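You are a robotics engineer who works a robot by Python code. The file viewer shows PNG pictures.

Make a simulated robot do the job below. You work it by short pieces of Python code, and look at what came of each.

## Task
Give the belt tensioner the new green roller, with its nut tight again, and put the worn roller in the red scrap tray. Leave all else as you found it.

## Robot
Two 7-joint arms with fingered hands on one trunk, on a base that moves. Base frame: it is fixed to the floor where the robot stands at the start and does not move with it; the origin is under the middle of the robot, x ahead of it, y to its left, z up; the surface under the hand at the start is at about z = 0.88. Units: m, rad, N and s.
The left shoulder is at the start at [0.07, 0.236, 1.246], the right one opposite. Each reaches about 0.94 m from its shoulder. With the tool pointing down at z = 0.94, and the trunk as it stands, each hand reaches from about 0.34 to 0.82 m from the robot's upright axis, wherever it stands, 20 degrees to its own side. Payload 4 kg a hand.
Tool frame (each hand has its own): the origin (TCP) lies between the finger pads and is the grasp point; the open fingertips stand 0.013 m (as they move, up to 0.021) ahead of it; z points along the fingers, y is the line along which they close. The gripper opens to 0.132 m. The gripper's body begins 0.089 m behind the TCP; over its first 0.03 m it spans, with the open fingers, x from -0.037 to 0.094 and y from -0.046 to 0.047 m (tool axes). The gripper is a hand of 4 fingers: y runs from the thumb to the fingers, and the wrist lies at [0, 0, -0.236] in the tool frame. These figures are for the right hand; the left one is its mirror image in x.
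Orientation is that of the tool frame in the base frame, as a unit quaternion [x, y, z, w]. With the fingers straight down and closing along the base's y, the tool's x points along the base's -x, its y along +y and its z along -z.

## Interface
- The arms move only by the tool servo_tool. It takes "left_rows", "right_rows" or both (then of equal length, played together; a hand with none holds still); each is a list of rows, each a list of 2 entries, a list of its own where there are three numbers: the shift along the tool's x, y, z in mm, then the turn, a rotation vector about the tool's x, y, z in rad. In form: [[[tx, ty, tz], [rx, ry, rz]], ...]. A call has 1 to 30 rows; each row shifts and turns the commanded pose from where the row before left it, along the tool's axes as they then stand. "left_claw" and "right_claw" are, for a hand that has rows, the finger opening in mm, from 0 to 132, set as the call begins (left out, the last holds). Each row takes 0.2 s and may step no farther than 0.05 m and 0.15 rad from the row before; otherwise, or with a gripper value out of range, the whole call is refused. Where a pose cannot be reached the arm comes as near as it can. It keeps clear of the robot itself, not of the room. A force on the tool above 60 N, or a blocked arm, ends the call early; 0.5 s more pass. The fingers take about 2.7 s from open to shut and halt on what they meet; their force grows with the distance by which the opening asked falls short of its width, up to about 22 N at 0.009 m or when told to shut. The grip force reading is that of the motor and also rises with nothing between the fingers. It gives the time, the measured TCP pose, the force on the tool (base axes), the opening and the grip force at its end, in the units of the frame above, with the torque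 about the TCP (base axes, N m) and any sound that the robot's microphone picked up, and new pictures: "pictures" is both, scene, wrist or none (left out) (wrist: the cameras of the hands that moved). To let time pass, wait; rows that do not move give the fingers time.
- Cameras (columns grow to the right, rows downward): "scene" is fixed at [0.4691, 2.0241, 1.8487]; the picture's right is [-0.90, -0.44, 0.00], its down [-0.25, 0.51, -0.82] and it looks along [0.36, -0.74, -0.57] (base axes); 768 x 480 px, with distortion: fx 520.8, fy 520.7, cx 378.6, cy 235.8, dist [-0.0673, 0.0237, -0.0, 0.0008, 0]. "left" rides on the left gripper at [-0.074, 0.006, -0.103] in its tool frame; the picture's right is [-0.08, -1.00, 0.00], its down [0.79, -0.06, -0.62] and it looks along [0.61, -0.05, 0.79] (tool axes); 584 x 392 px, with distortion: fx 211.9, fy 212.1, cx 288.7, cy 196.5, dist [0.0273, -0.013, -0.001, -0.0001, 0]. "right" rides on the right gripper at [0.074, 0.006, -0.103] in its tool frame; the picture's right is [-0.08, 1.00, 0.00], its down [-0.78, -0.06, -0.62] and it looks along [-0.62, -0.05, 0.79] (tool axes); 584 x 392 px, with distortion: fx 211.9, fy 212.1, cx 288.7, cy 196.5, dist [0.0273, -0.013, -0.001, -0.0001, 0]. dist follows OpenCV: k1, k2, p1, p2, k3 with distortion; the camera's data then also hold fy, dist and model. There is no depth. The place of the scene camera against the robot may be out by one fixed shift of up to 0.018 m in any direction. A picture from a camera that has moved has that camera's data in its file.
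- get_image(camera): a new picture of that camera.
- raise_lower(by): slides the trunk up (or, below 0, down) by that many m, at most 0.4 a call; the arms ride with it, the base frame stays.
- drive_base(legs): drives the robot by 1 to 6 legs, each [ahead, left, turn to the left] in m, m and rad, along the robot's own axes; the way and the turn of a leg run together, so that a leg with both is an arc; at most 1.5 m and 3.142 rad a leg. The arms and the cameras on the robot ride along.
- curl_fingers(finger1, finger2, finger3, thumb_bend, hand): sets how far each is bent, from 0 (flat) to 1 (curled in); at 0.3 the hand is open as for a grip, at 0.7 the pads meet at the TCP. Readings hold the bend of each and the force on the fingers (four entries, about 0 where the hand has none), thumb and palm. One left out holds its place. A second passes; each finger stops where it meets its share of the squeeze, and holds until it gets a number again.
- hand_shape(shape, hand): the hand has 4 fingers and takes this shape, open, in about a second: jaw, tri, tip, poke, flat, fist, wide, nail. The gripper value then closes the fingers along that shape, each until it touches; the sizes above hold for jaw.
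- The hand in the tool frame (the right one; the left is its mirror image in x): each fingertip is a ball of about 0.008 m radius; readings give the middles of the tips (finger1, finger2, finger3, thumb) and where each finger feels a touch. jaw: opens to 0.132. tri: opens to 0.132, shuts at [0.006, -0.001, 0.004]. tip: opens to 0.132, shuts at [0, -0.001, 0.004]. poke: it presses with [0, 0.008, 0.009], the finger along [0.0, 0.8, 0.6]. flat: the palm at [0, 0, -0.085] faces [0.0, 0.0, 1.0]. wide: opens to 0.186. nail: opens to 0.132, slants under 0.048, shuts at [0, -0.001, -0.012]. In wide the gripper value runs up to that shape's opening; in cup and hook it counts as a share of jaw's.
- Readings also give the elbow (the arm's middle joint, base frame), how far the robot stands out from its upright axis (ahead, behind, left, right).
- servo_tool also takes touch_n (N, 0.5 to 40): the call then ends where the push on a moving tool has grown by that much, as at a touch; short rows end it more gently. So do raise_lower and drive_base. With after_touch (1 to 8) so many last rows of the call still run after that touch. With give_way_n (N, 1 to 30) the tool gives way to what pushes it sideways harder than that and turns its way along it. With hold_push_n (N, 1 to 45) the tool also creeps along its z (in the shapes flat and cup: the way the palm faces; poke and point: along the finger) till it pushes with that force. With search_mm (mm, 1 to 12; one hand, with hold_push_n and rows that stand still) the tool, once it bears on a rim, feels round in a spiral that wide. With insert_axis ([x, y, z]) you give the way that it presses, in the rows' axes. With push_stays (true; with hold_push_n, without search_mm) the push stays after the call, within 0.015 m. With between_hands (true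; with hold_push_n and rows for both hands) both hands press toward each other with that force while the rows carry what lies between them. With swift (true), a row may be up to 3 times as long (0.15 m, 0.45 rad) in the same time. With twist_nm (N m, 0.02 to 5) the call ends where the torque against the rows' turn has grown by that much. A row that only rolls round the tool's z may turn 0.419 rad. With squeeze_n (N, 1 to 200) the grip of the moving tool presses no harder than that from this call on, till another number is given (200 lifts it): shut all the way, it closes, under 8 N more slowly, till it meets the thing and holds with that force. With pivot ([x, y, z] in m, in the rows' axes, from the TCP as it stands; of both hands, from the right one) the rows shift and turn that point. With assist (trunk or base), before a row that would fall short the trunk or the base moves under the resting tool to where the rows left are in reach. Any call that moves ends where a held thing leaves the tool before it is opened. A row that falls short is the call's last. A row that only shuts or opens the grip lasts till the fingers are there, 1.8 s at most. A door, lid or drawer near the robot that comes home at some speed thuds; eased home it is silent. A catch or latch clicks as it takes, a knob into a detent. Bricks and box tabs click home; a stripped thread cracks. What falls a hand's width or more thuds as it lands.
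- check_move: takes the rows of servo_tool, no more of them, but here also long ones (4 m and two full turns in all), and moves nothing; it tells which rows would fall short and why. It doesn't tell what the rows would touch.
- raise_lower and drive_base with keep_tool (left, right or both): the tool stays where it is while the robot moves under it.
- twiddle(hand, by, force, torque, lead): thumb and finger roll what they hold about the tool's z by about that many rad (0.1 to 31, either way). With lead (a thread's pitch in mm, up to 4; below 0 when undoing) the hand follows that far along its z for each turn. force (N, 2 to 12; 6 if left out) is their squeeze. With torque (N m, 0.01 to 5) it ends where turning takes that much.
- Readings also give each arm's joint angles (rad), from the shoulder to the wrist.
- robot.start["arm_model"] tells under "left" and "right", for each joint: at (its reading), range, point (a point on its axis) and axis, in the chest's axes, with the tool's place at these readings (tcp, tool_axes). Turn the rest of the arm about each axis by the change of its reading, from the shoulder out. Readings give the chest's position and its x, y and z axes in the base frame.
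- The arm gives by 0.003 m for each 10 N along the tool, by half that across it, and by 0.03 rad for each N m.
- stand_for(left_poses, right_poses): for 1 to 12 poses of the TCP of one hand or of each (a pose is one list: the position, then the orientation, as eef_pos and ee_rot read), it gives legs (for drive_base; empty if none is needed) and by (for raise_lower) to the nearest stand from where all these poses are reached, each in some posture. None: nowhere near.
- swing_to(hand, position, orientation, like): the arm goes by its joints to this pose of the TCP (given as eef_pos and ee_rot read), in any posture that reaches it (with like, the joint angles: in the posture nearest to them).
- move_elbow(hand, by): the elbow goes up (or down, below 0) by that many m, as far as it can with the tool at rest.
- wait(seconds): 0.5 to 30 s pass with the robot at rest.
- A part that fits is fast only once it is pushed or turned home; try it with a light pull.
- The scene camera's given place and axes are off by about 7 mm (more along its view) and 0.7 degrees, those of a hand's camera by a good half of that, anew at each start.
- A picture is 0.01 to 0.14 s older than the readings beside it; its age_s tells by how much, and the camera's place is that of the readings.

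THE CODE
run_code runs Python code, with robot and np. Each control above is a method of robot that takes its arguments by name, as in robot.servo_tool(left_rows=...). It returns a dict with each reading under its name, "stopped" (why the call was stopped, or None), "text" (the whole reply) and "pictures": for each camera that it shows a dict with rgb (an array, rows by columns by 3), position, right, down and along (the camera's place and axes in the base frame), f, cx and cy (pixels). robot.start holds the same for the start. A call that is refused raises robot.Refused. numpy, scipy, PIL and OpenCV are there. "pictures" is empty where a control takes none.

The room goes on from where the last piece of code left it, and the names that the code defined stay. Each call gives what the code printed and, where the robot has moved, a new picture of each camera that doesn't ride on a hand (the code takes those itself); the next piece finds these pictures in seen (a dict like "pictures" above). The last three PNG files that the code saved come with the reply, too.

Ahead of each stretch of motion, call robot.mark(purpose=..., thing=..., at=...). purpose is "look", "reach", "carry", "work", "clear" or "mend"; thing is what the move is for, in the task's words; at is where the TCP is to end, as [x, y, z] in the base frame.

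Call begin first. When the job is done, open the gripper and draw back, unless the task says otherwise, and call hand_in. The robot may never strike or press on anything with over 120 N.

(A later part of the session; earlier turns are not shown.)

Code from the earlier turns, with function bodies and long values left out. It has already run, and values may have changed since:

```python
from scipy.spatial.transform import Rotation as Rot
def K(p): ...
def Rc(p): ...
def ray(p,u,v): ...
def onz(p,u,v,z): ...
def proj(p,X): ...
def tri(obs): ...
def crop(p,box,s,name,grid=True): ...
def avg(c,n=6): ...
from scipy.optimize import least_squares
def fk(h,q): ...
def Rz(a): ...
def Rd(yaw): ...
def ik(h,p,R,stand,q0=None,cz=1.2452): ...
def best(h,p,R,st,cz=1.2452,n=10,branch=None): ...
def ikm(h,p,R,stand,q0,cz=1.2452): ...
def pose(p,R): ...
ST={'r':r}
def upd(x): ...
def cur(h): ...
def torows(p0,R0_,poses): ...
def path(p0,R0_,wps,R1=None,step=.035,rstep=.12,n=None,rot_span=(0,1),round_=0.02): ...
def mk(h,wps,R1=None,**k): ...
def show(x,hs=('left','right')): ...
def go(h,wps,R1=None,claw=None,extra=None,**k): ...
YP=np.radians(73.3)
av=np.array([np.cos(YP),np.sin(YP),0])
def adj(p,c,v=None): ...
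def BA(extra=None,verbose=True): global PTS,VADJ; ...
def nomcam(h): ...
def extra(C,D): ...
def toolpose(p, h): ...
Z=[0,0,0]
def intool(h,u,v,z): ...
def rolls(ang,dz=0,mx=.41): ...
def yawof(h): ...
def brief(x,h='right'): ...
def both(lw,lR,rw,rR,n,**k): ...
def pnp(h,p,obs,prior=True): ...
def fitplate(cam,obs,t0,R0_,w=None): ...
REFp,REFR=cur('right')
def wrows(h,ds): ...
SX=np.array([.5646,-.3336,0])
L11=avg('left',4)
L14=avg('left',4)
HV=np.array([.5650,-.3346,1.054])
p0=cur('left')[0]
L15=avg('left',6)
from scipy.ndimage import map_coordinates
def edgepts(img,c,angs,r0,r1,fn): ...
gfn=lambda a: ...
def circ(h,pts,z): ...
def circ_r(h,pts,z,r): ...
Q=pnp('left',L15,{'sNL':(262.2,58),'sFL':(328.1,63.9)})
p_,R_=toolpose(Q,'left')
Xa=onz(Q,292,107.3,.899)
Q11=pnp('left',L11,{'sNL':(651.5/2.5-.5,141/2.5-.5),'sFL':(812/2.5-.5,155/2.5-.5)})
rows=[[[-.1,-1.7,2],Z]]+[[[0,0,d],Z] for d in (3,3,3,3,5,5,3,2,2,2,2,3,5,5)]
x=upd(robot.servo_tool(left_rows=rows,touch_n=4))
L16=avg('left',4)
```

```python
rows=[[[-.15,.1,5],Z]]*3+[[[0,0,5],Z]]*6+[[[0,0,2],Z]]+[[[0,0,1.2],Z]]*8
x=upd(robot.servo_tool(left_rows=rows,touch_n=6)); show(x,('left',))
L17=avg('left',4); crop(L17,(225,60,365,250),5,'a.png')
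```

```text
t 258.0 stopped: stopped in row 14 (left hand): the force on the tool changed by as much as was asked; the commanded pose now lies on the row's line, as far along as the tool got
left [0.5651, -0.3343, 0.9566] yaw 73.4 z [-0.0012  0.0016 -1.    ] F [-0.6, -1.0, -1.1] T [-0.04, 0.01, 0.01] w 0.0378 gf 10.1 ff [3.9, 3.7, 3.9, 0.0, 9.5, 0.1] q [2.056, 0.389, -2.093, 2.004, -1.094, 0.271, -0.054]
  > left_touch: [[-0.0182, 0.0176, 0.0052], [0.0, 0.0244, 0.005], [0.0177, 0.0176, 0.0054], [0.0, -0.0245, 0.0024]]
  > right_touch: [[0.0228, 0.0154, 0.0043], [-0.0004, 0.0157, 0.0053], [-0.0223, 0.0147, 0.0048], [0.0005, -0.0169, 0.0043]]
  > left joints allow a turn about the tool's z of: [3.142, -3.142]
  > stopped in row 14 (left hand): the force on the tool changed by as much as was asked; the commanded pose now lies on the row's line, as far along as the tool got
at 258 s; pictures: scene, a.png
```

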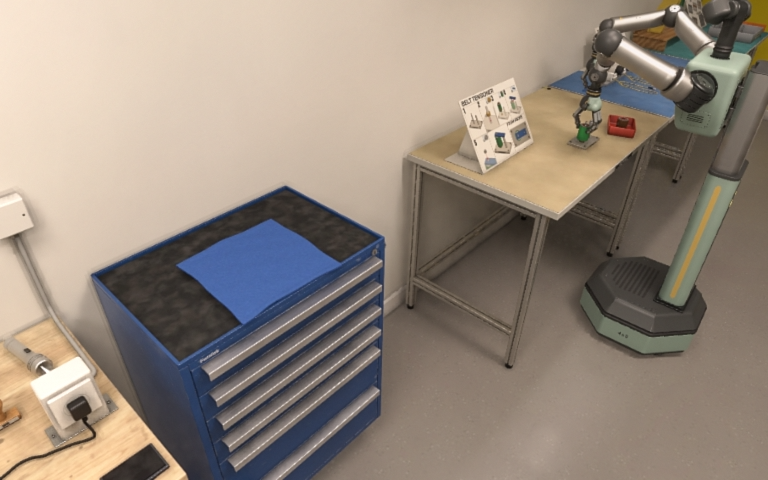

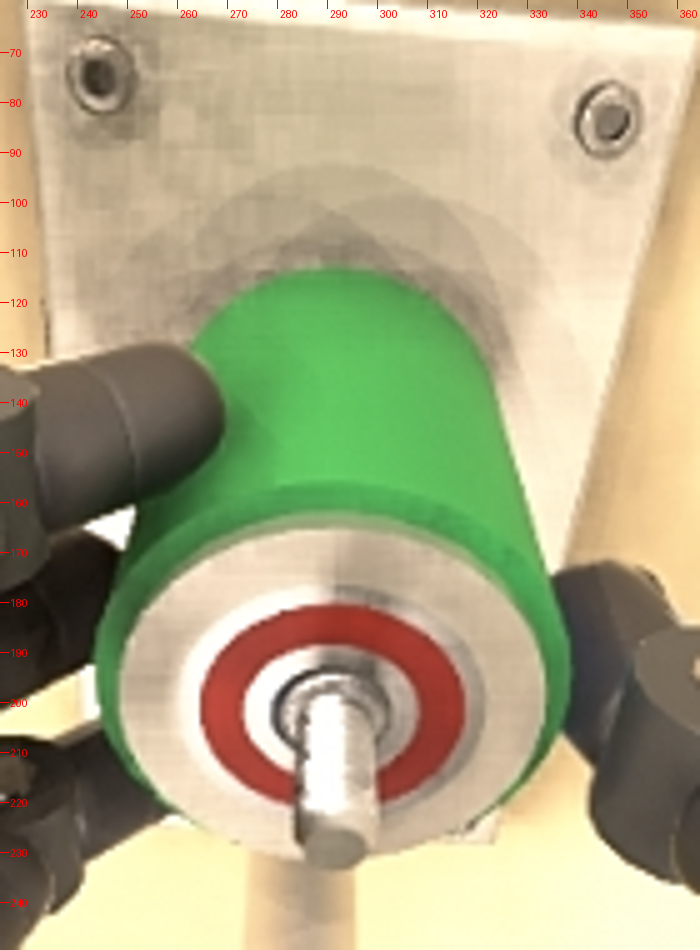

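```python
robot.mark(purpose="clear",thing="new green roller",at=[.565,-.334,1.0])
x=upd(robot.servo_tool(left_rows=[[Z,Z]],left_claw=74))
WL=SX+av*.205; WL[2]=1.03
HP=np.array([.5495,-.3795,1.005])
lr,rr=both([[.565,-.333,1.02],WL],Rd(YP),[[.565,-.52,1.03],[HP[0],HP[1],1.025],HP],REFR,16)
c=robot.check_move(left_rows=lr,right_rows=rr)['text']; print(c)
if 'every row is in reach' in c:
    robot.mark(purpose="carry",thing="blue plate of the belt tensioner",at=list(map(float,HP)))
    x=upd(robot.servo_tool(left_rows=lr,right_rows=rr)); show(x)
    R19=avg('right',6); r19=ST['r']; crop(R19,(215,55,375,280),5,'a.png')
    L18=avg('left',6); crop(L18,(235,220,325,330),9,'b.png')
```

```text
every row is in reach
left fingertips at the last pose, as now bent (base frame): [[0.588, -0.102, 1.025], [0.58, -0.123, 1.024], [0.574, -0.146, 1.024], [0.669, -0.151, 1.026]]
right fingertips at the last pose, as now bent (base frame): [[0.521, -0.395, 1.0], [0.529, -0.373, 0.999], [0.536, -0.351, 1.0], [0.572, -0.386, 1.0]]
t 264.7 stopped: None
left [0.6257, -0.1375, 1.0293] yaw 72.8 z [-0.0008 -0.0056 -1.    ] F [-0.4, -0.4, -0.1] T [-0.01, 0.01, 0.01] w 0.075 gf 0.0 ff [0.1, 0.1, 0.0, 0.0, 0.0, 0.0] q [2.334, 0.876, -2.267, 2.025, -1.3, 0.38, -0.59]
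right [0.5491, -0.3805, 1.0054] yaw 73.1 z [-0.0227  0.0105 -0.9997] F [-0.1, -0.1, -1.0] T [-0.01, -0.02, -0.03] w 0.0272 gf 7.6 ff [2.5, 2.6, 3.1, 0.0, 8.3, 0.0] q [2.03, 0.065, -1.888, 1.726, -1.21, 0.429, 0.141]
  > right_touch: [[0.0225, 0.0149, 0.0046], [-0.0002, 0.0149, 0.0062], [-0.023, 0.0147, 0.0049], [-0.0001, -0.0171, 0.0041]]
  > left joints allow a turn about the tool's z of: [2.443, -3.491]
  > right joints allow a turn about the tool's z of: [2.967, -3.491]
at 265 s; pictures: scene, a.png, b.png
```

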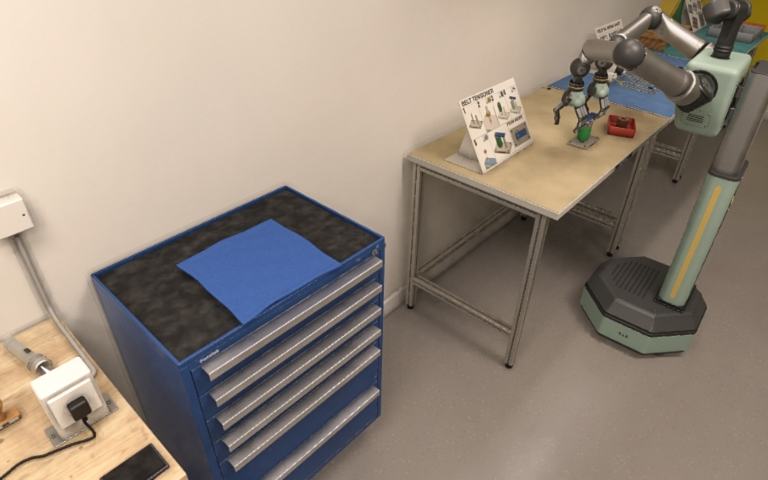

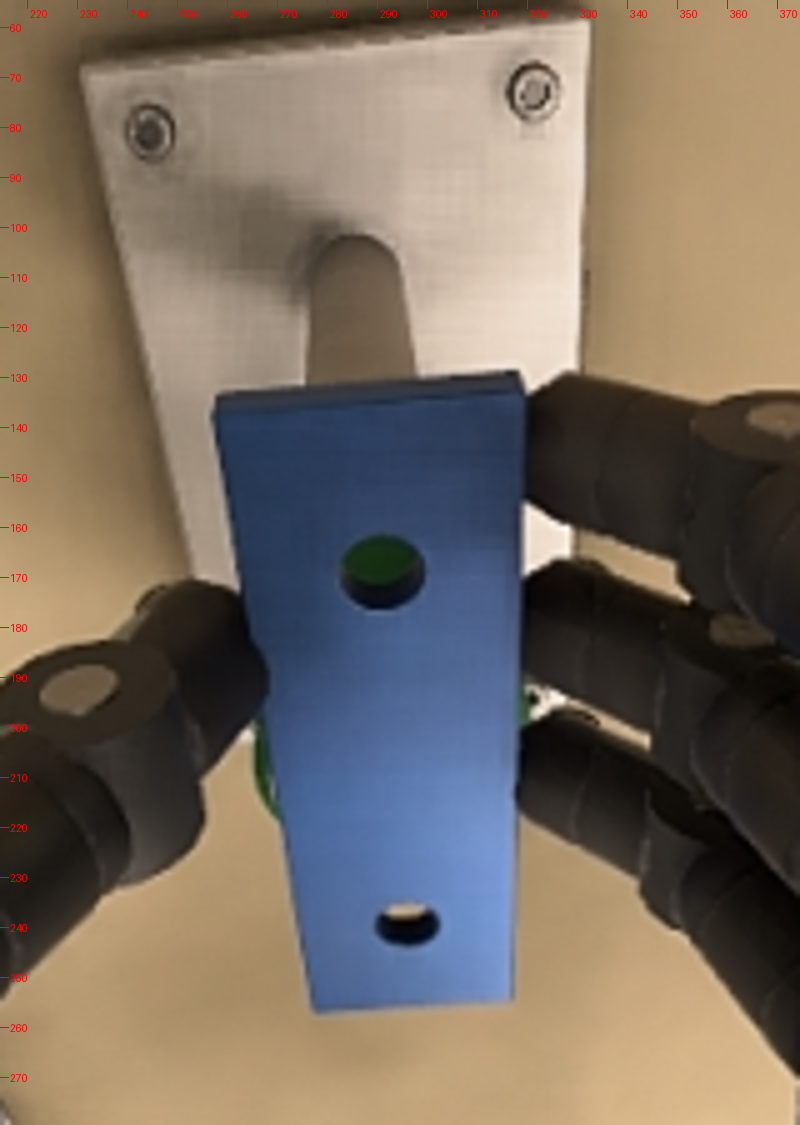

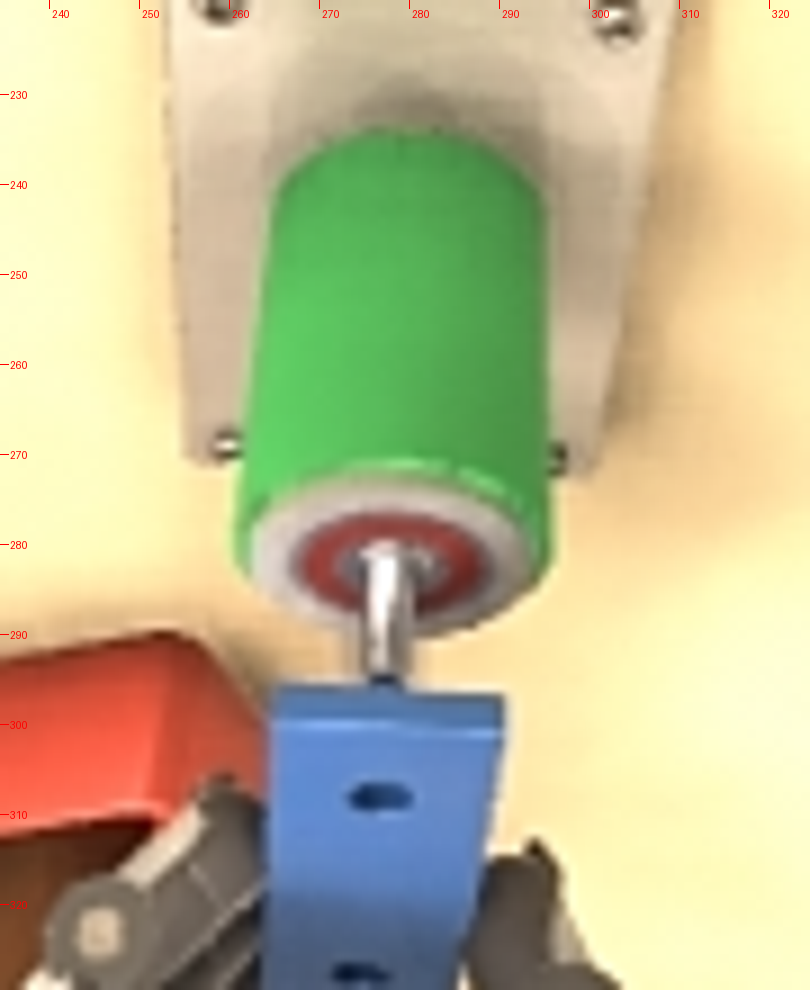

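```python
robot.mark(purpose="carry",thing="blue plate of the belt tensioner",at=[.5497,-.3797,.977])
rows=wrows('right',[[0,0,-d] for d in (3,3.5,1.5,1.2,1.2,1.2,1.5,3,3,2,1.2,1.2,1.2,1.5,1.2,1,1,1,1)])
rows[0][0][0]+=-.5; rows[0][0][1]+=.8
x=upd(robot.servo_tool(right_rows=rows,touch_n=2.0)); show(x,('right',))
R20=avg('right',5); crop(R20,(215,55,375,280),5,'a.png')
L19=avg('left',4); crop(L19,(235,235,325,335),9,'b.png')
```

```text
t 268.2 stopped: stopped in row 15 (right hand): the force on the tool changed by as much as was asked; the commanded pose now lies on the row's line, as far along as the tool got
right [0.5492, -0.3788, 0.9802] yaw 73.1 z [-0.0227  0.0105 -0.9997] F [1.6, 0.1, -1.7] T [0.01, -0.01, 0.03] w 0.0276 gf 7.7 ff [2.1, 2.5, 2.8, 0.0, 9.3, 0.1] q [1.986, 0.056, -1.909, 1.724, -1.19, 0.382, 0.147]
  > right_touch: [[0.0225, 0.0141, 0.0048], [0.0004, 0.0151, 0.0058], [-0.0229, 0.015, 0.005], [-0.0004, -0.0165, 0.0034]]
  > right joints allow a turn about the tool's z of: [2.967, -3.491]
  > stopped in row 15 (right hand): the force on the tool changed by as much as was asked; the commanded pose now lies on the row's line, as far along as the tool got
at 268 s; pictures: scene, a.png, b.png
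```

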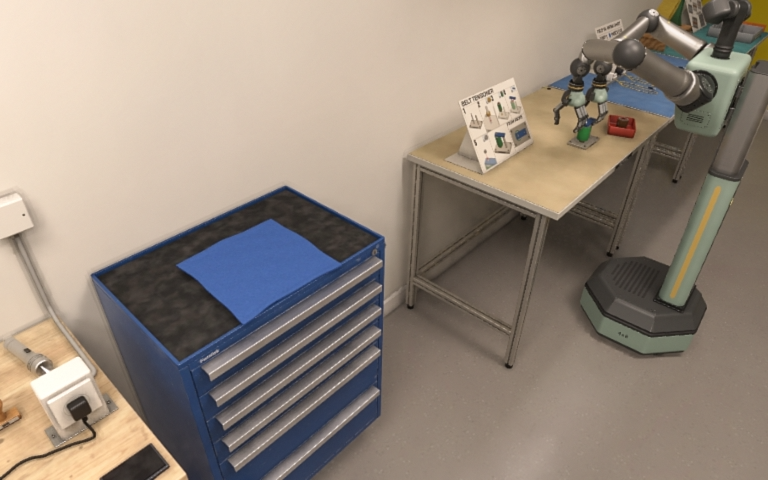

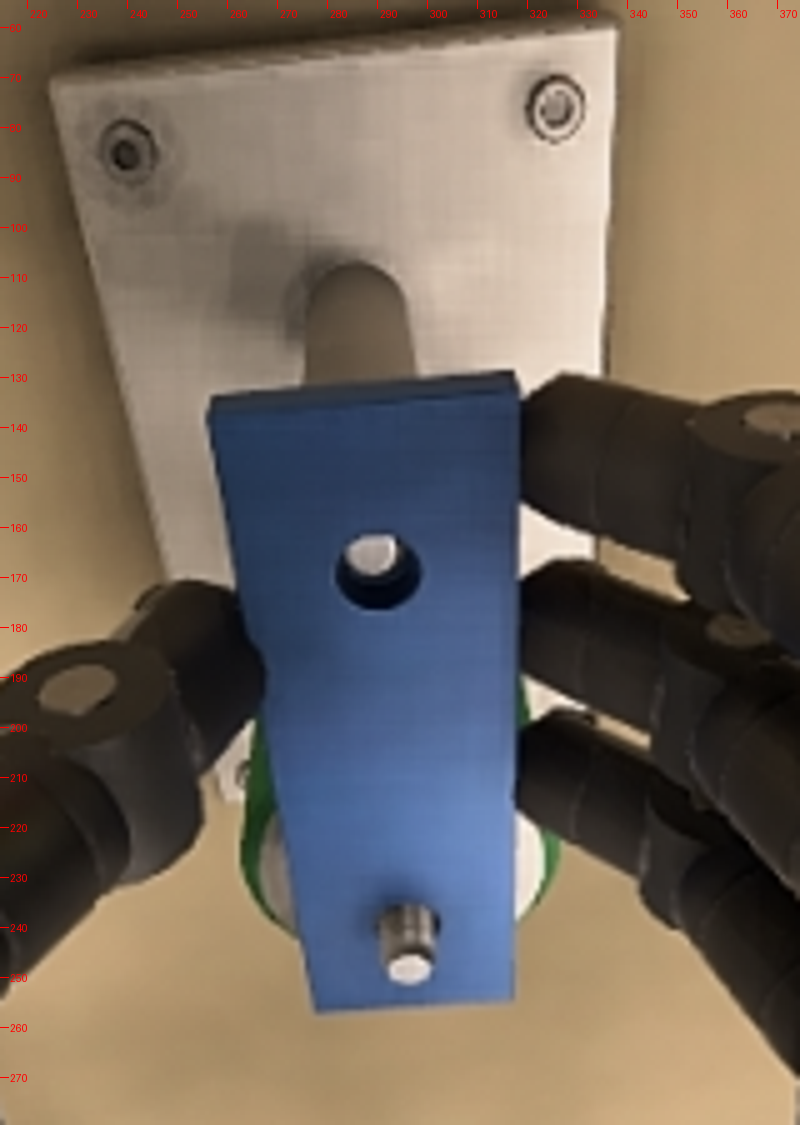

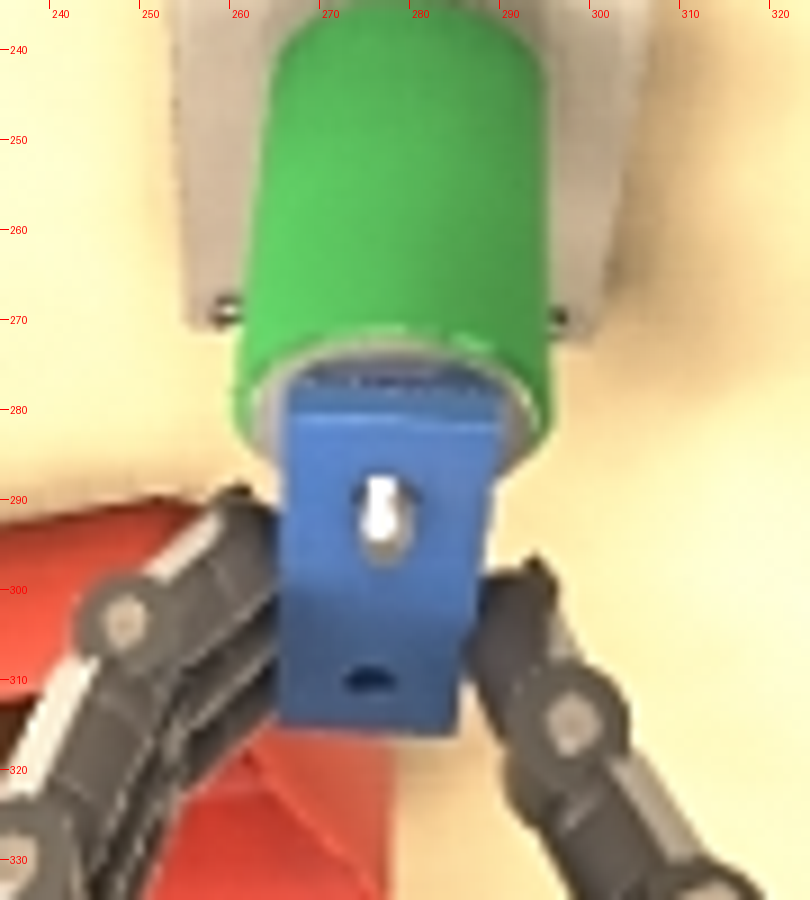

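```python
rows=wrows('right',[[0,0,-d] for d in (.3,1,1,1,.7,.7,.7)])
rows[0][0][1]+=-.8
x=upd(robot.servo_tool(right_rows=rows,touch_n=3.0)); show(x,('right',))
R20=avg('right',5); crop(R20,(215,55,375,280),5,'a.png')
```

```text
t 269.8 stopped: None
right [0.5501, -0.3793, 0.9766] yaw 73.1 z [-0.0232  0.0077 -0.9997] F [0.6, -0.1, -0.1] T [-0.01, 0.0, -0.01] w 0.0286 gf 7.6 ff [2.0, 3.6, 2.5, 0.1, 8.2, 0.1] q [1.977, 0.051, -1.915, 1.719, -1.187, 0.377, 0.145]
  > right_touch: [[0.0229, 0.0148, 0.0045], [0.0003, 0.0152, 0.0047], [-0.0228, 0.0152, 0.0038], [-0.0001, -0.0167, 0.0044]]
  > right joints allow a turn about the tool's z of: [2.967, -3.491]
at 270 s; pictures: scene, a.png
```

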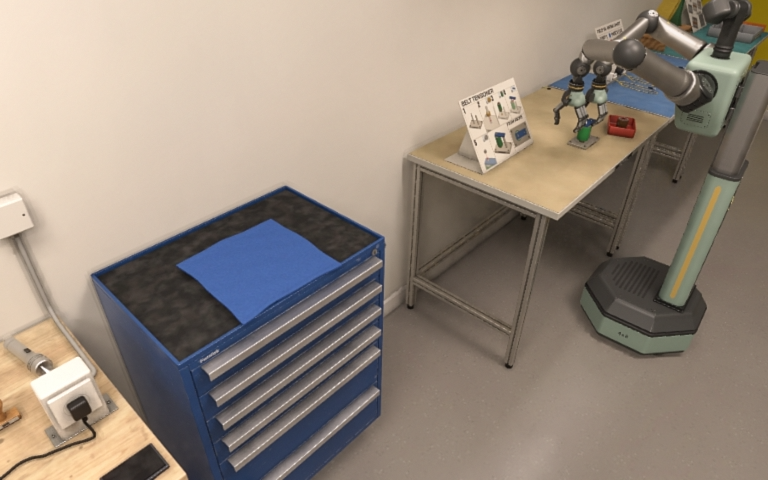

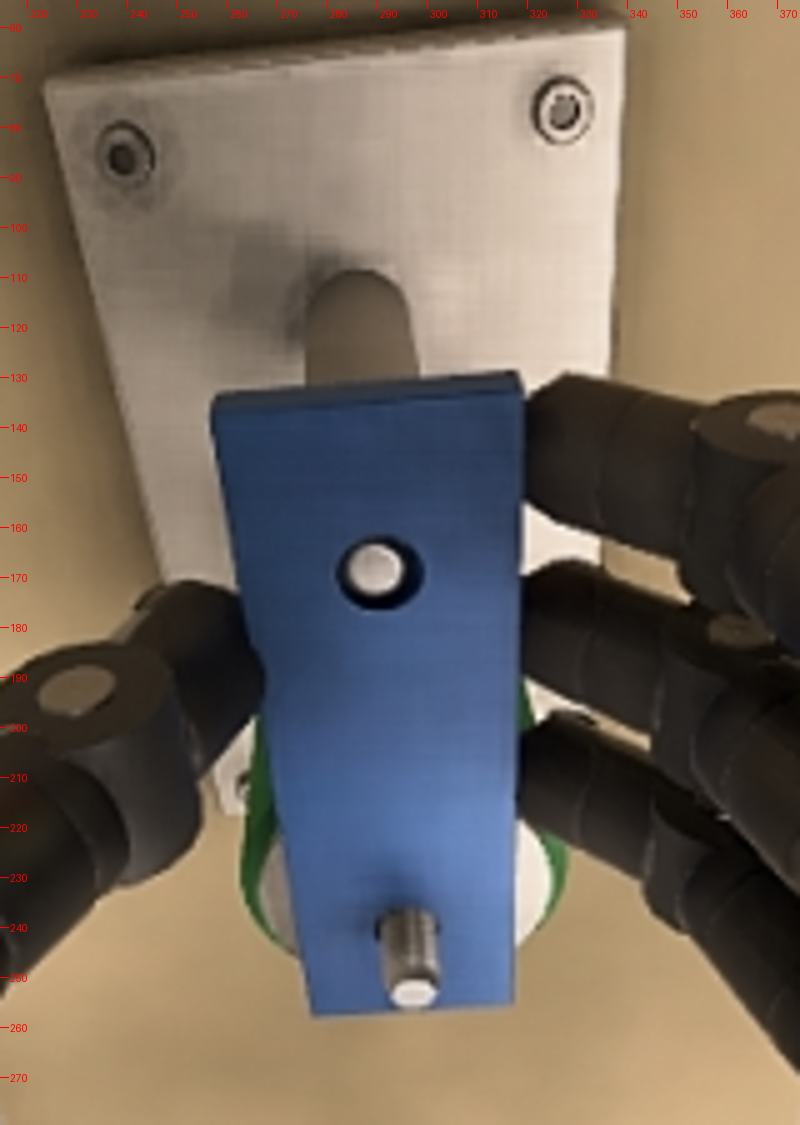

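```python
robot.mark(purpose="clear",thing="blue plate of the belt tensioner",at=[.555,-.41,1.03])
p0,R0c=cur('right')
rows=[[Z,Z]]+torows(p0,R0c,path(p0,R0c,[[p0[0],p0[1],1.01],[.558,-.42,1.03]],Rd(np.radians(78)),n=4,rot_span=(.3,1)))
x=upd(robot.servo_tool(right_rows=rows,right_claw=52)); show(x,('right',))
R21=avg('right',4); crop(R21,(215,55,375,280),5,'b.png')
N2=np.array([.6232,-.6787,.886]); YN2=np.radians(105)
HN=N2+Rd(YN2)[:,1]*.0015; HN[2]=.9
robot.mark(purpose="reach",thing="nut",at=[float(HN[0]),float(HN[1]),.877])
x=upd(robot.hand_shape(shape='nail',hand='right'))
x=go('right',[[.59,-.55,1.02],[HN[0],HN[1],.95],HN],Rd(YN2),claw=23,n=13,rot_span=(0,.7),round_=.03); print(x['right_fingertips'])
R22=avg('right',6); r22=ST['r']; crop(R22,(240,140,340,230),10,'a.png')
```

```text
t 272.3 stopped: None
right [0.5575, -0.4183, 1.0286] yaw 78.1 z [-0.0044 -0.001  -1.    ] F [0.2, 0.5, -0.5] T [0.0, -0.07, 0.02] w 0.0503 gf 0.1 ff [0.1, 0.0, 0.0, 0.0, 0.0, 0.0] q [2.08, 0.152, -1.899, 1.754, -1.237, 0.452, -0.016]
  > right joints allow a turn about the tool's z of: [2.967, -3.316]
t 276.3 stopped: None
right [0.622, -0.6798, 0.8995] yaw 105.0 z [ 0.0012  0.0016 -1.    ] F [0.5, 0.5, 0.7] T [0.0, -0.02, 0.01] w 0.0229 gf 0.0 ff [0.0, 0.0, 0.0, 0.0, 0.0, 0.0] q [1.878, 0.496, -2.225, 1.47, -1.087, 0.314, -1.114]
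  > right joints allow a turn about the tool's z of: [4.189, -1.92]
[[0.0231, 0.0972, -0.0072], [-0.0006, 0.0185, -0.0108], [-0.023, 0.0981, -0.0077], [-0.0005, -0.0211, -0.0126]]
at 276 s; pictures: scene, b.png, a.png
```

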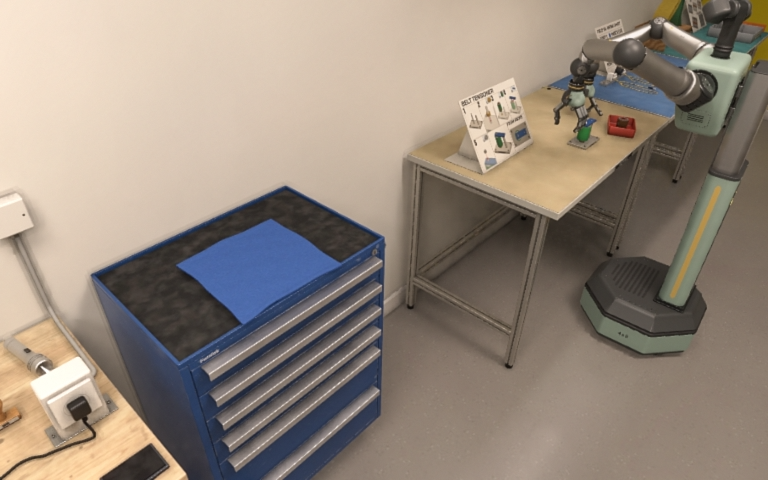

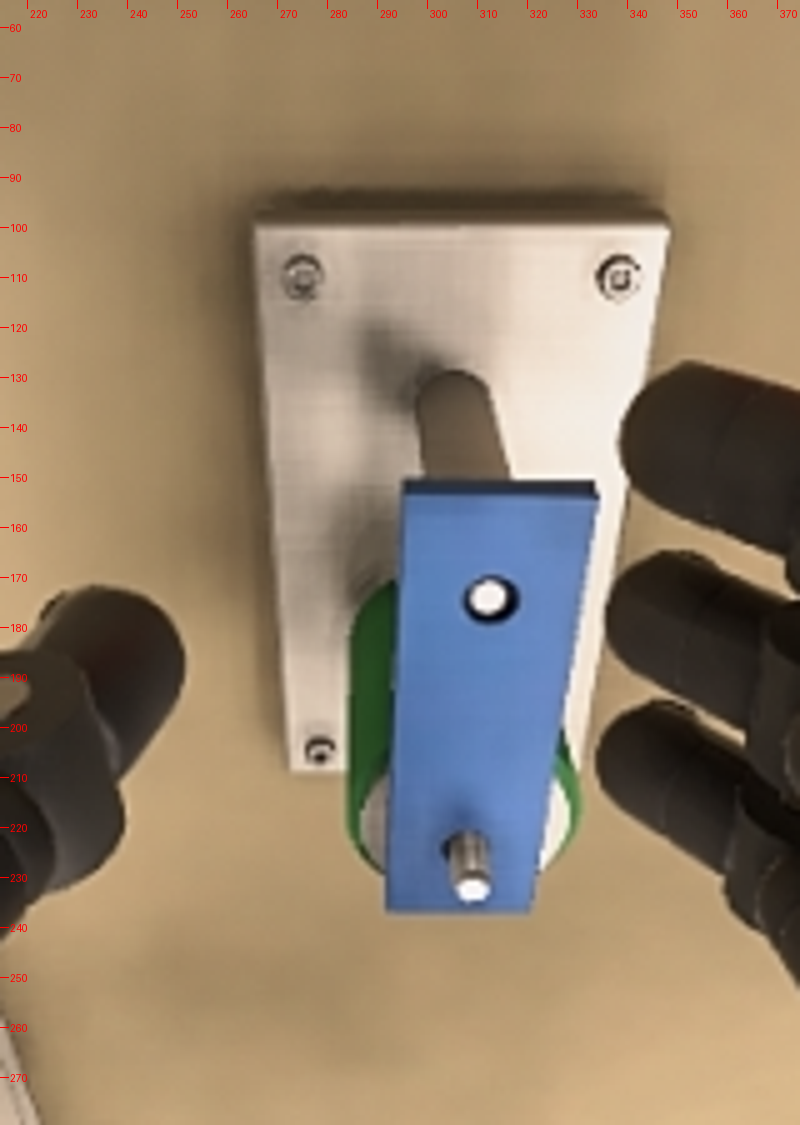

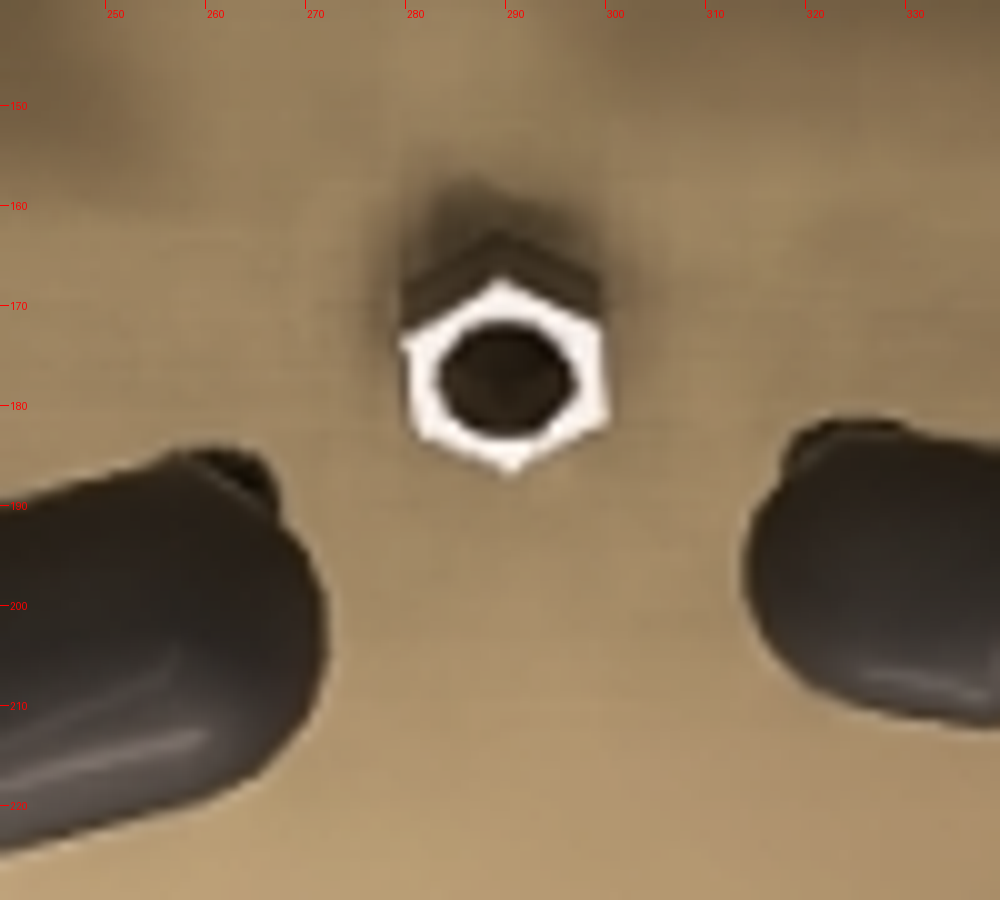

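```python
for z in (.012,.013,.014): print(intool('right',290.2,177.3,z), np.linalg.norm(intool('right',289.6,167.2,z)-intool('right',290.7,187,z)))
g=intool('right',290.2,177.3,.0132)
dx=g[0]*1000; dy=(g[1]+.0012)*1000; print(dx,dy)
p0,R0c=cur('right'); Rt=R0c@Rot.from_rotvec([-.04,0,0]).as_matrix()
base=p0+R0c@np.array([dx,dy,0])/1000
poses=[(base-[0,0,d/1000],Rt) for d in (4,9,13,16,18,19,20,21,22,23,24,25,26)]
x=upd(robot.servo_tool(right_rows=torows(p0,R0c,poses),right_claw=27,touch_n=2.5)); show(x,('right',)); print(x['right_fingertips'])
R23=avg('right',5); crop(R23,(240,160,340,230),10,'a.png')
```

```text
[-0.0002 -0.0013  0.012 ] 0.014990391991425434
[-0.0009 -0.0013  0.013 ] 0.015121190995777346
[-0.0015 -0.0014  0.014 ] 0.01525199000012927
-1.0014467313179813 -0.13910566353361026
t 279.5 stopped: stopped in row 13 (right hand): the force on the tool changed by as much as was asked; the commanded pose now lies on the row's line, as far along as the tool got
right [0.6227, -0.6798, 0.878] yaw 105.0 z [-0.0297 -0.0125 -0.9995] F [-1.1, -0.6, 1.0] T [-0.01, -0.03, -0.03] w 0.0265 gf 0.0 ff [0.0, 0.0, 0.0, 0.0, 1.1, 0.0] q [1.808, 0.468, -2.185, 1.398, -1.134, 0.297, -1.152]
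  > right_touch: [-, -, -, [-0.0003, -0.0223, -0.0033]]
  > right joints allow a turn about the tool's z of: [4.189, -1.92]
  > stopped in row 13 (right hand): the force on the tool changed by as much as was asked; the commanded pose now lies on the row's line, as far along as the tool got
[[0.023, 0.1026, -0.0116], [0.0, 0.021, -0.0104], [-0.0227, 0.1023, -0.0104], [0.0005, -0.0228, -0.0131]]
at 279 s; pictures: scene, a.png
```

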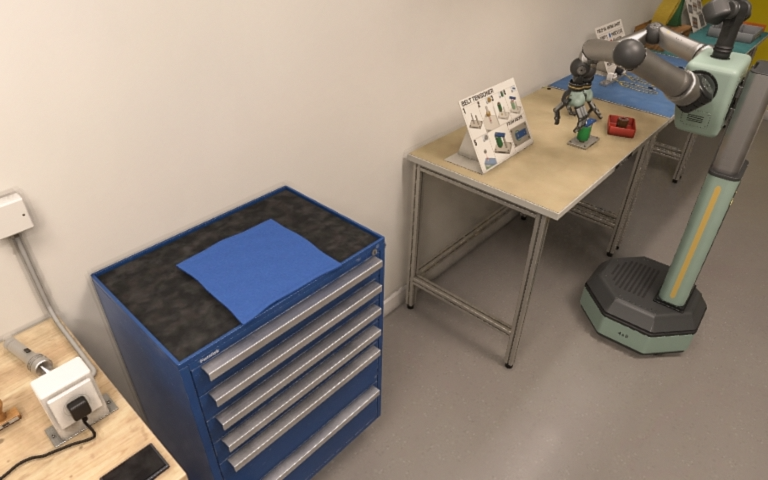

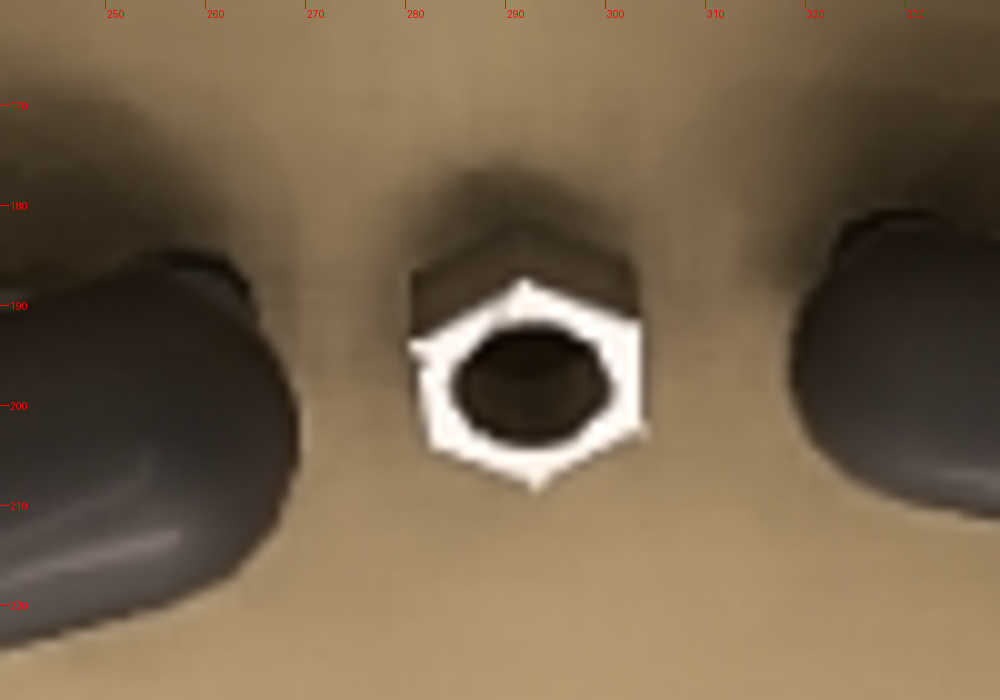

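```python
x=upd(robot.servo_tool(right_rows=[[Z,Z]]*2,right_claw=0,squeeze_n=5,hold_push_n=2.5)); show(x,('right',)); print(x['right_fingertips'])
Ra=avg('right',3); crop(Ra,(255,165,325,225),12,'a.png')
if x['right_finger forces'][1]>2 and x['right_grip_width']>.006:
    robot.mark(purpose="carry",thing="nut",at=[.5646,-.3336,1.0])
    x=upd(robot.servo_tool(right_rows=wrows('right',[[0,0,d] for d in (5,8,8)]))); show(x,('right',)); print(x['right_fingertips'])
    Rb=avg('right',3); crop(Rb,(255,165,325,225),12,'b.png')
```

```text
t 281.4 stopped: None
right [0.6208, -0.6805, 0.8777] yaw 104.8 z [-0.0366 -0.0147 -0.9992] F [-2.2, -0.6, 2.8] T [-0.05, 0.27, 0.0] w 0.0073 gf 5.2 ff [1.4, 3.5, 1.8, 0.1, 3.8, 0.0] q [1.808, 0.464, -2.189, 1.393, -1.14, 0.304, -1.155]
  > left_mean force: [-0.09, 0.05, -0.28]
  > right_mean force: [-0.77, -0.34, 2.77]
  > right_touch: [[0.0225, 0.0933, 0.0023], [0.0007, 0.0038, -0.0084], [-0.0225, 0.0938, 0.0021], [0.0005, -0.0088, -0.0099]]
  > right joints allow a turn about the tool's z of: [4.189, -1.92]
[[0.0236, 0.0934, -0.0042], [0.0003, 0.0085, -0.0108], [-0.0238, 0.0937, -0.0042], [0.0001, -0.0162, -0.0134]]
t 282.5 stopped: None
right [0.6216, -0.6793, 0.897] yaw 104.8 z [-0.0354 -0.0131 -0.9993] F [-0.9, 0.1, -0.2] T [0.01, 0.02, -0.02] w 0.0063 gf 5.0 ff [0.0, 4.1, 0.0, 0.0, 4.0, 0.0] q [1.841, 0.471, -2.175, 1.408, -1.169, 0.321, -1.154]
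  > right_touch: [-, [-0.0018, 0.0044, -0.0038], -, [-0.0015, -0.0093, -0.0044]]
  > right joints allow a turn about the tool's z of: [4.189, -1.92]
[[0.022, 0.0905, -0.0023], [0.0003, 0.0085, -0.0108], [-0.0227, 0.0878, -0.0014], [0.0001, -0.0162, -0.0134]]
at 282 s; pictures: scene, a.png, b.png
```

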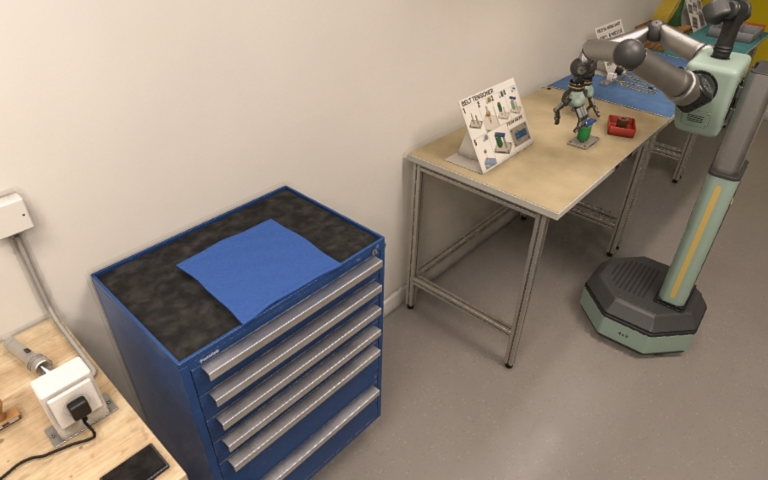

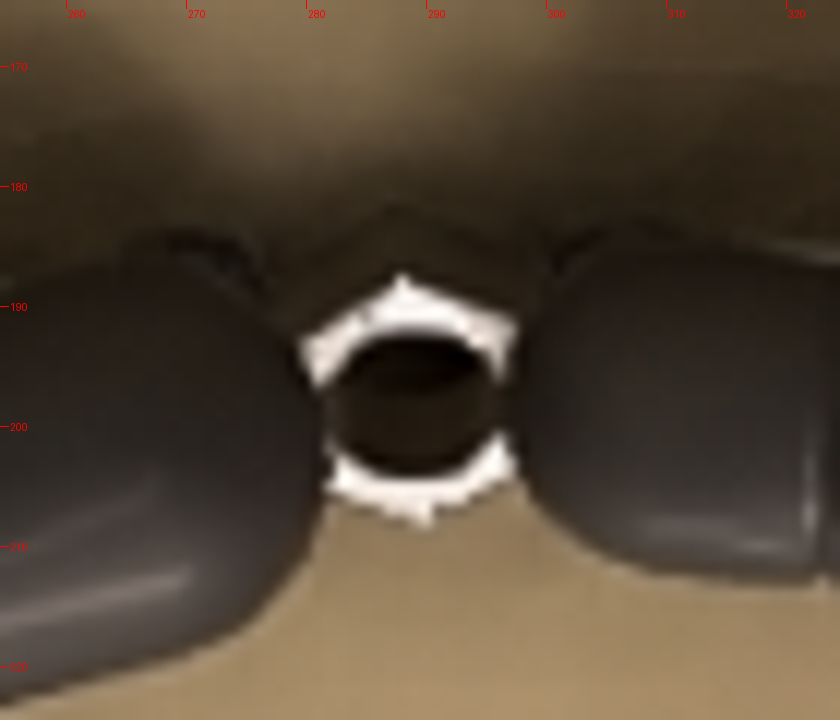

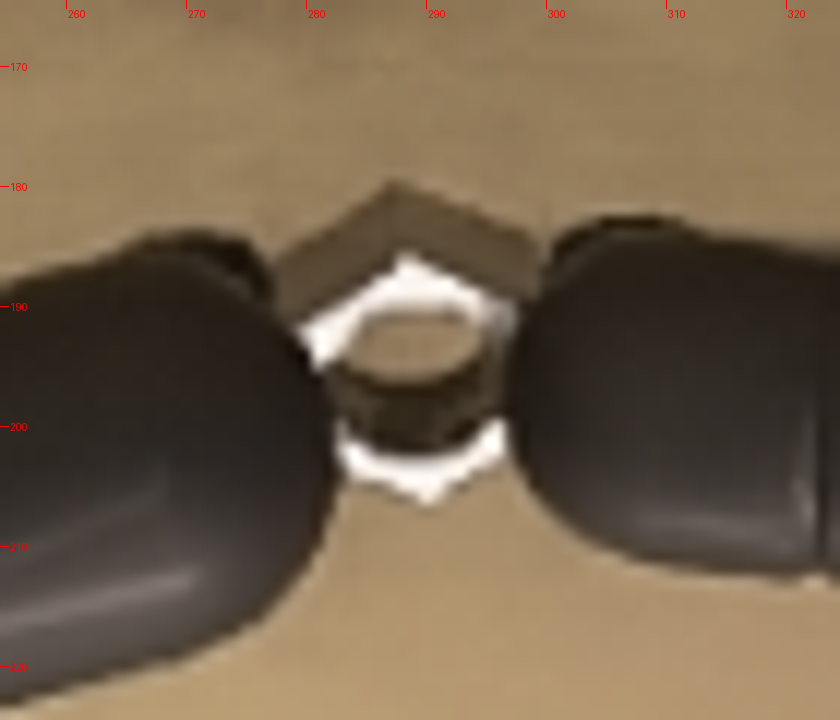

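```python
p0,R0c=cur('right')
HS=np.array([.5646,-.3336,.9935])-R0c@np.array([0,-.0023,-.001])
x=go('right',[[p0[0]-.005,p0[1]+.02,.98],[.59,-.50,1.015],[HS[0],HS[1],1.012],HS],R0c,n=14,round_=.03)
R24=avg('right',5); r24=ST['r']; crop(R24,(255,150,325,225),12,'a.png'); crop(R24,(215,0,415,225),4.5,'b.png')
```

```text
t 285.7 stopped: None
right [0.5613, -0.336, 0.9937] yaw 105.3 z [-0.032  -0.0057 -0.9995] F [0.2, -0.4, -0.5] T [0.02, -0.01, -0.04] w 0.0063 gf 4.5 ff [0.0, 4.0, 0.0, 0.1, 3.9, 0.1] q [1.998, -0.084, -1.887, 1.571, -1.229, 0.454, -0.426]
  > right_touch: [-, [-0.0007, 0.0041, -0.0052], -, [-0.0014, -0.009, -0.0037]]
  > right joints allow a turn about the tool's z of: [3.491, -2.793]
at 286 s; pictures: scene, a.png, b.png
```

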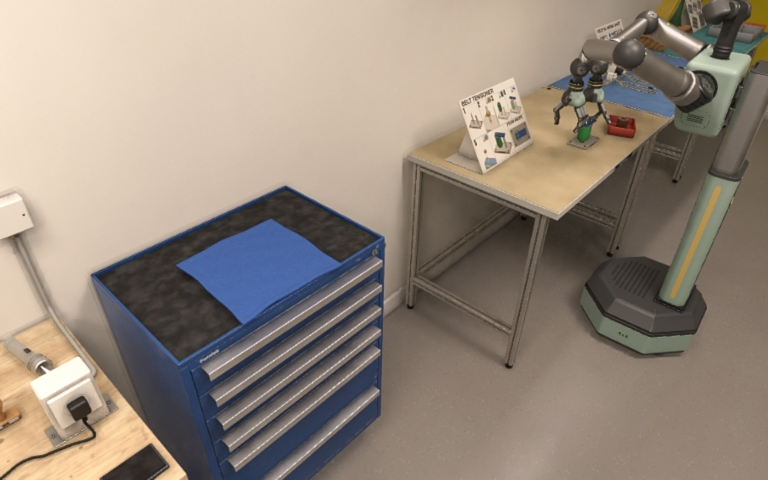

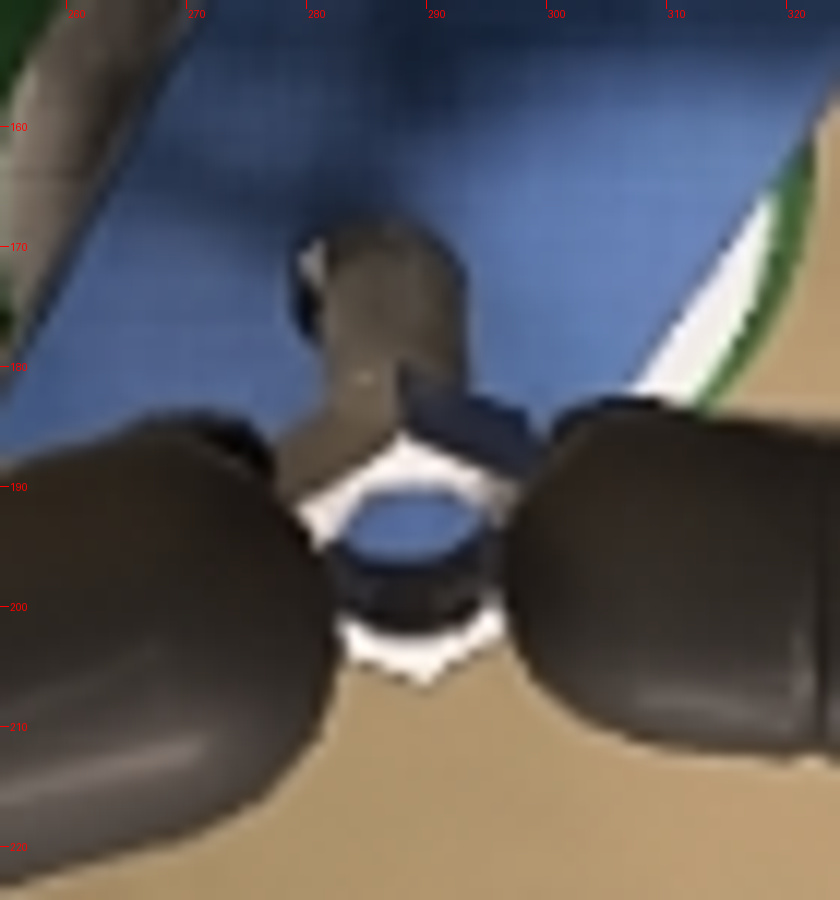

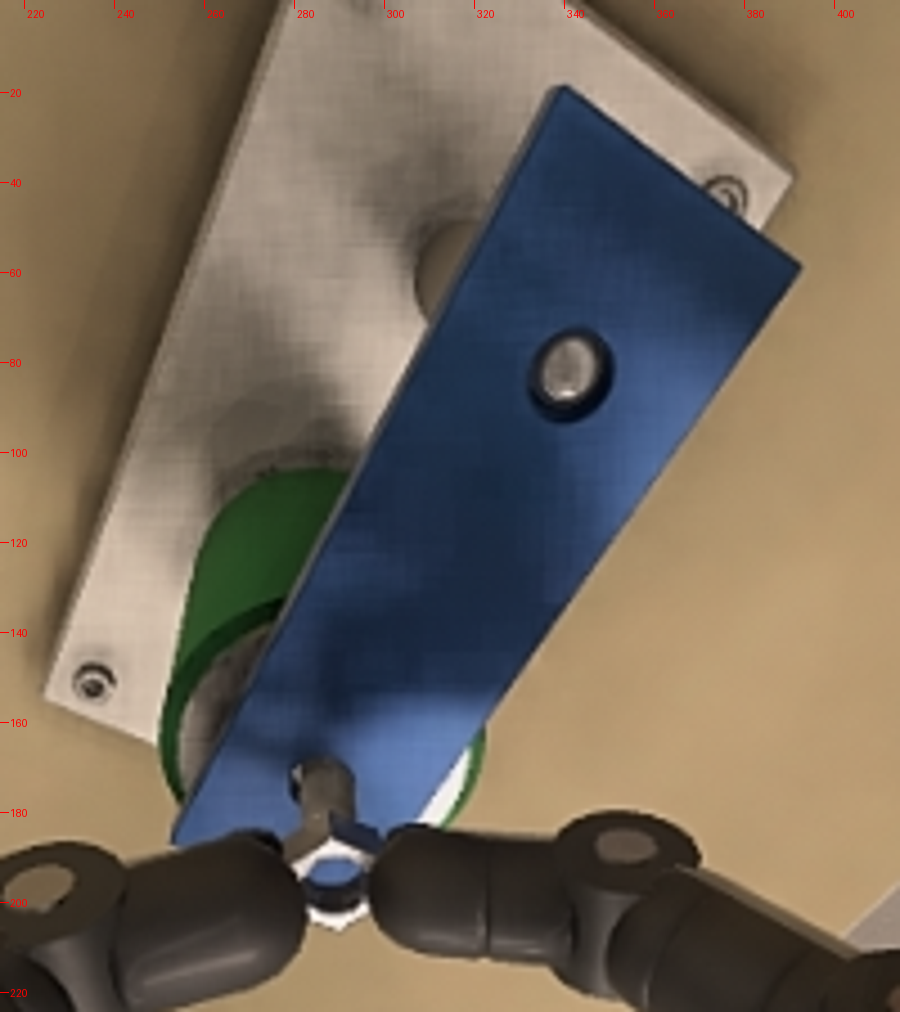

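```python
Q=pnp('right',R24,{'pin':(341.1,81.3),'sFL':(235.5,151.4),'cFL':(224.5,154.3),'cNR':(391.3,39.3)})
p_,R_=toolpose(Q,'right'); print(p_,R_[:,2])
s=R_.T@(PTS['stud']-p_); print('stud top in tool',s,proj(Q,PTS['stud']))
foot=onz(Q,287.3,173.3,.975); print('foot',foot,R_.T@(foot-p_))
for z in (-.0068,-.0075,-.0082): print('nut top',intool('right',288.9,196.3,z),'bottom',intool('right',288.5,190.3,z+.0065))
print('table',intool('right',288.9,197.9,-.009))
# calibration from the pictures with the nut on the stud
print(intool('right',292.6,202.2,-.0135))
L20=avg('left',5); crop(L20,(255,270,300,320),18,'a.png')
```

```text
pnp [ 0.0001  0.0009 -0.0001 -0.0007 -0.0001  0.0014] res 0.6844176680237979
[ 0.5623 -0.3352  0.9937] [-0.0324 -0.0075 -0.9995]
stud top in tool [-0.0008 -0.0028  0.006 ] [[287.8266 183.5182]]
foot [ 0.5645 -0.3334  0.975 ] [-0.0012 -0.0033  0.0186]
nut top [-0.0009 -0.0022 -0.0068] bottom [-0.0014 -0.0025 -0.0003]
nut top [-0.0004 -0.0022 -0.0075] bottom [-0.0009 -0.0025 -0.001 ]
nut top [ 0.0001 -0.0022 -0.0082] bottom [-0.0004 -0.0024 -0.0017]
table [-0.0004 -0.0022 -0.009 ]
[ 0.     -0.0002 -0.0135]
at 286 s; pictures: a.png
```

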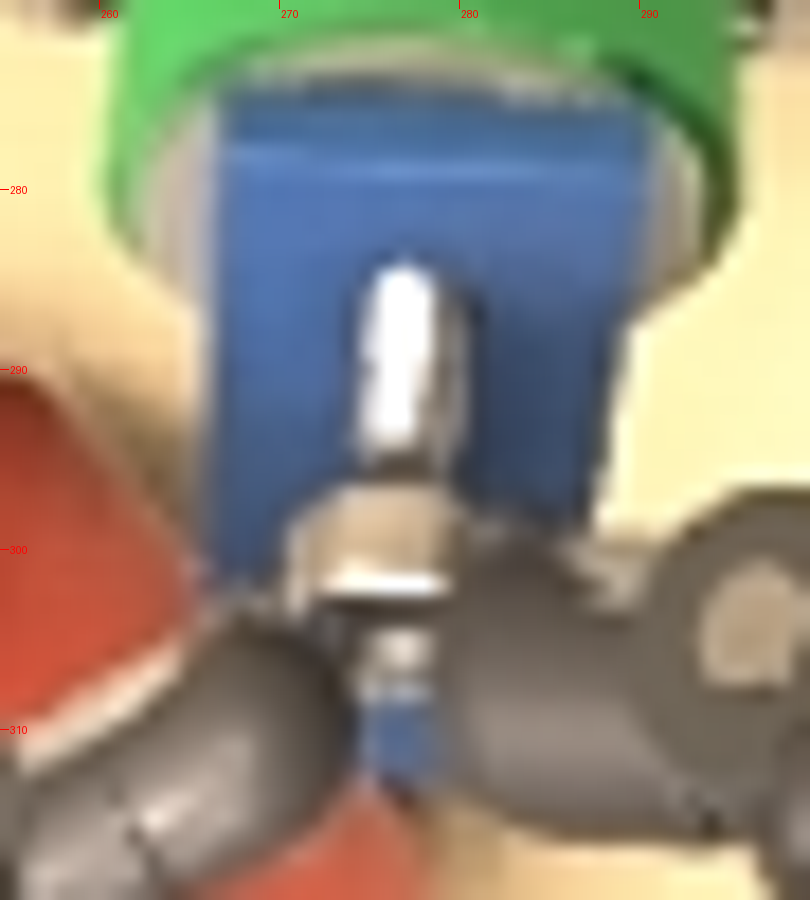

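```python
robot.mark(purpose="carry",thing="nut",at=[.562,-.3355,.981])
rows=wrows('right',[[0,0,-d] for d in (2,2.5,1.5,1,1,1,1,1,1,1,1)]); rows[0][0][1]+=-.2
x=upd(robot.servo_tool(right_rows=rows,touch_n=2.0)); show(x,('right',))
R25=avg('right',5); crop(R25,(255,160,325,225),12,'a.png')
L20=avg('left',5); crop(L20,(255,270,300,320),18,'b.png')
```

```text
t 287.2 stopped: stopped in row 5 (right hand): the force on the tool changed by as much as was asked; the commanded pose now lies on the row's line, as far along as the tool got
right [0.5603, -0.3348, 0.9869] yaw 105.3 z [-0.032  -0.0057 -0.9995] F [0.4, -0.3, 0.4] T [0.0, 0.04, -0.01] w 0.0063 gf 5.2 ff [0.1, 4.5, 0.1, 0.0, 4.3, 0.0] q [2.004, -0.091, -1.906, 1.574, -1.203, 0.456, -0.415]
  > right_touch: [-, [-0.0007, 0.0048, -0.0048], -, [-0.0012, -0.0082, -0.0036]]
  > right joints allow a turn about the tool's z of: [3.491, -2.793]
  > stopped in row 5 (right hand): the force on the tool changed by as much as was asked; the commanded pose now lies on the row's line, as far along as the tool got
at 287 s; pictures: scene, a.png, b.png
```

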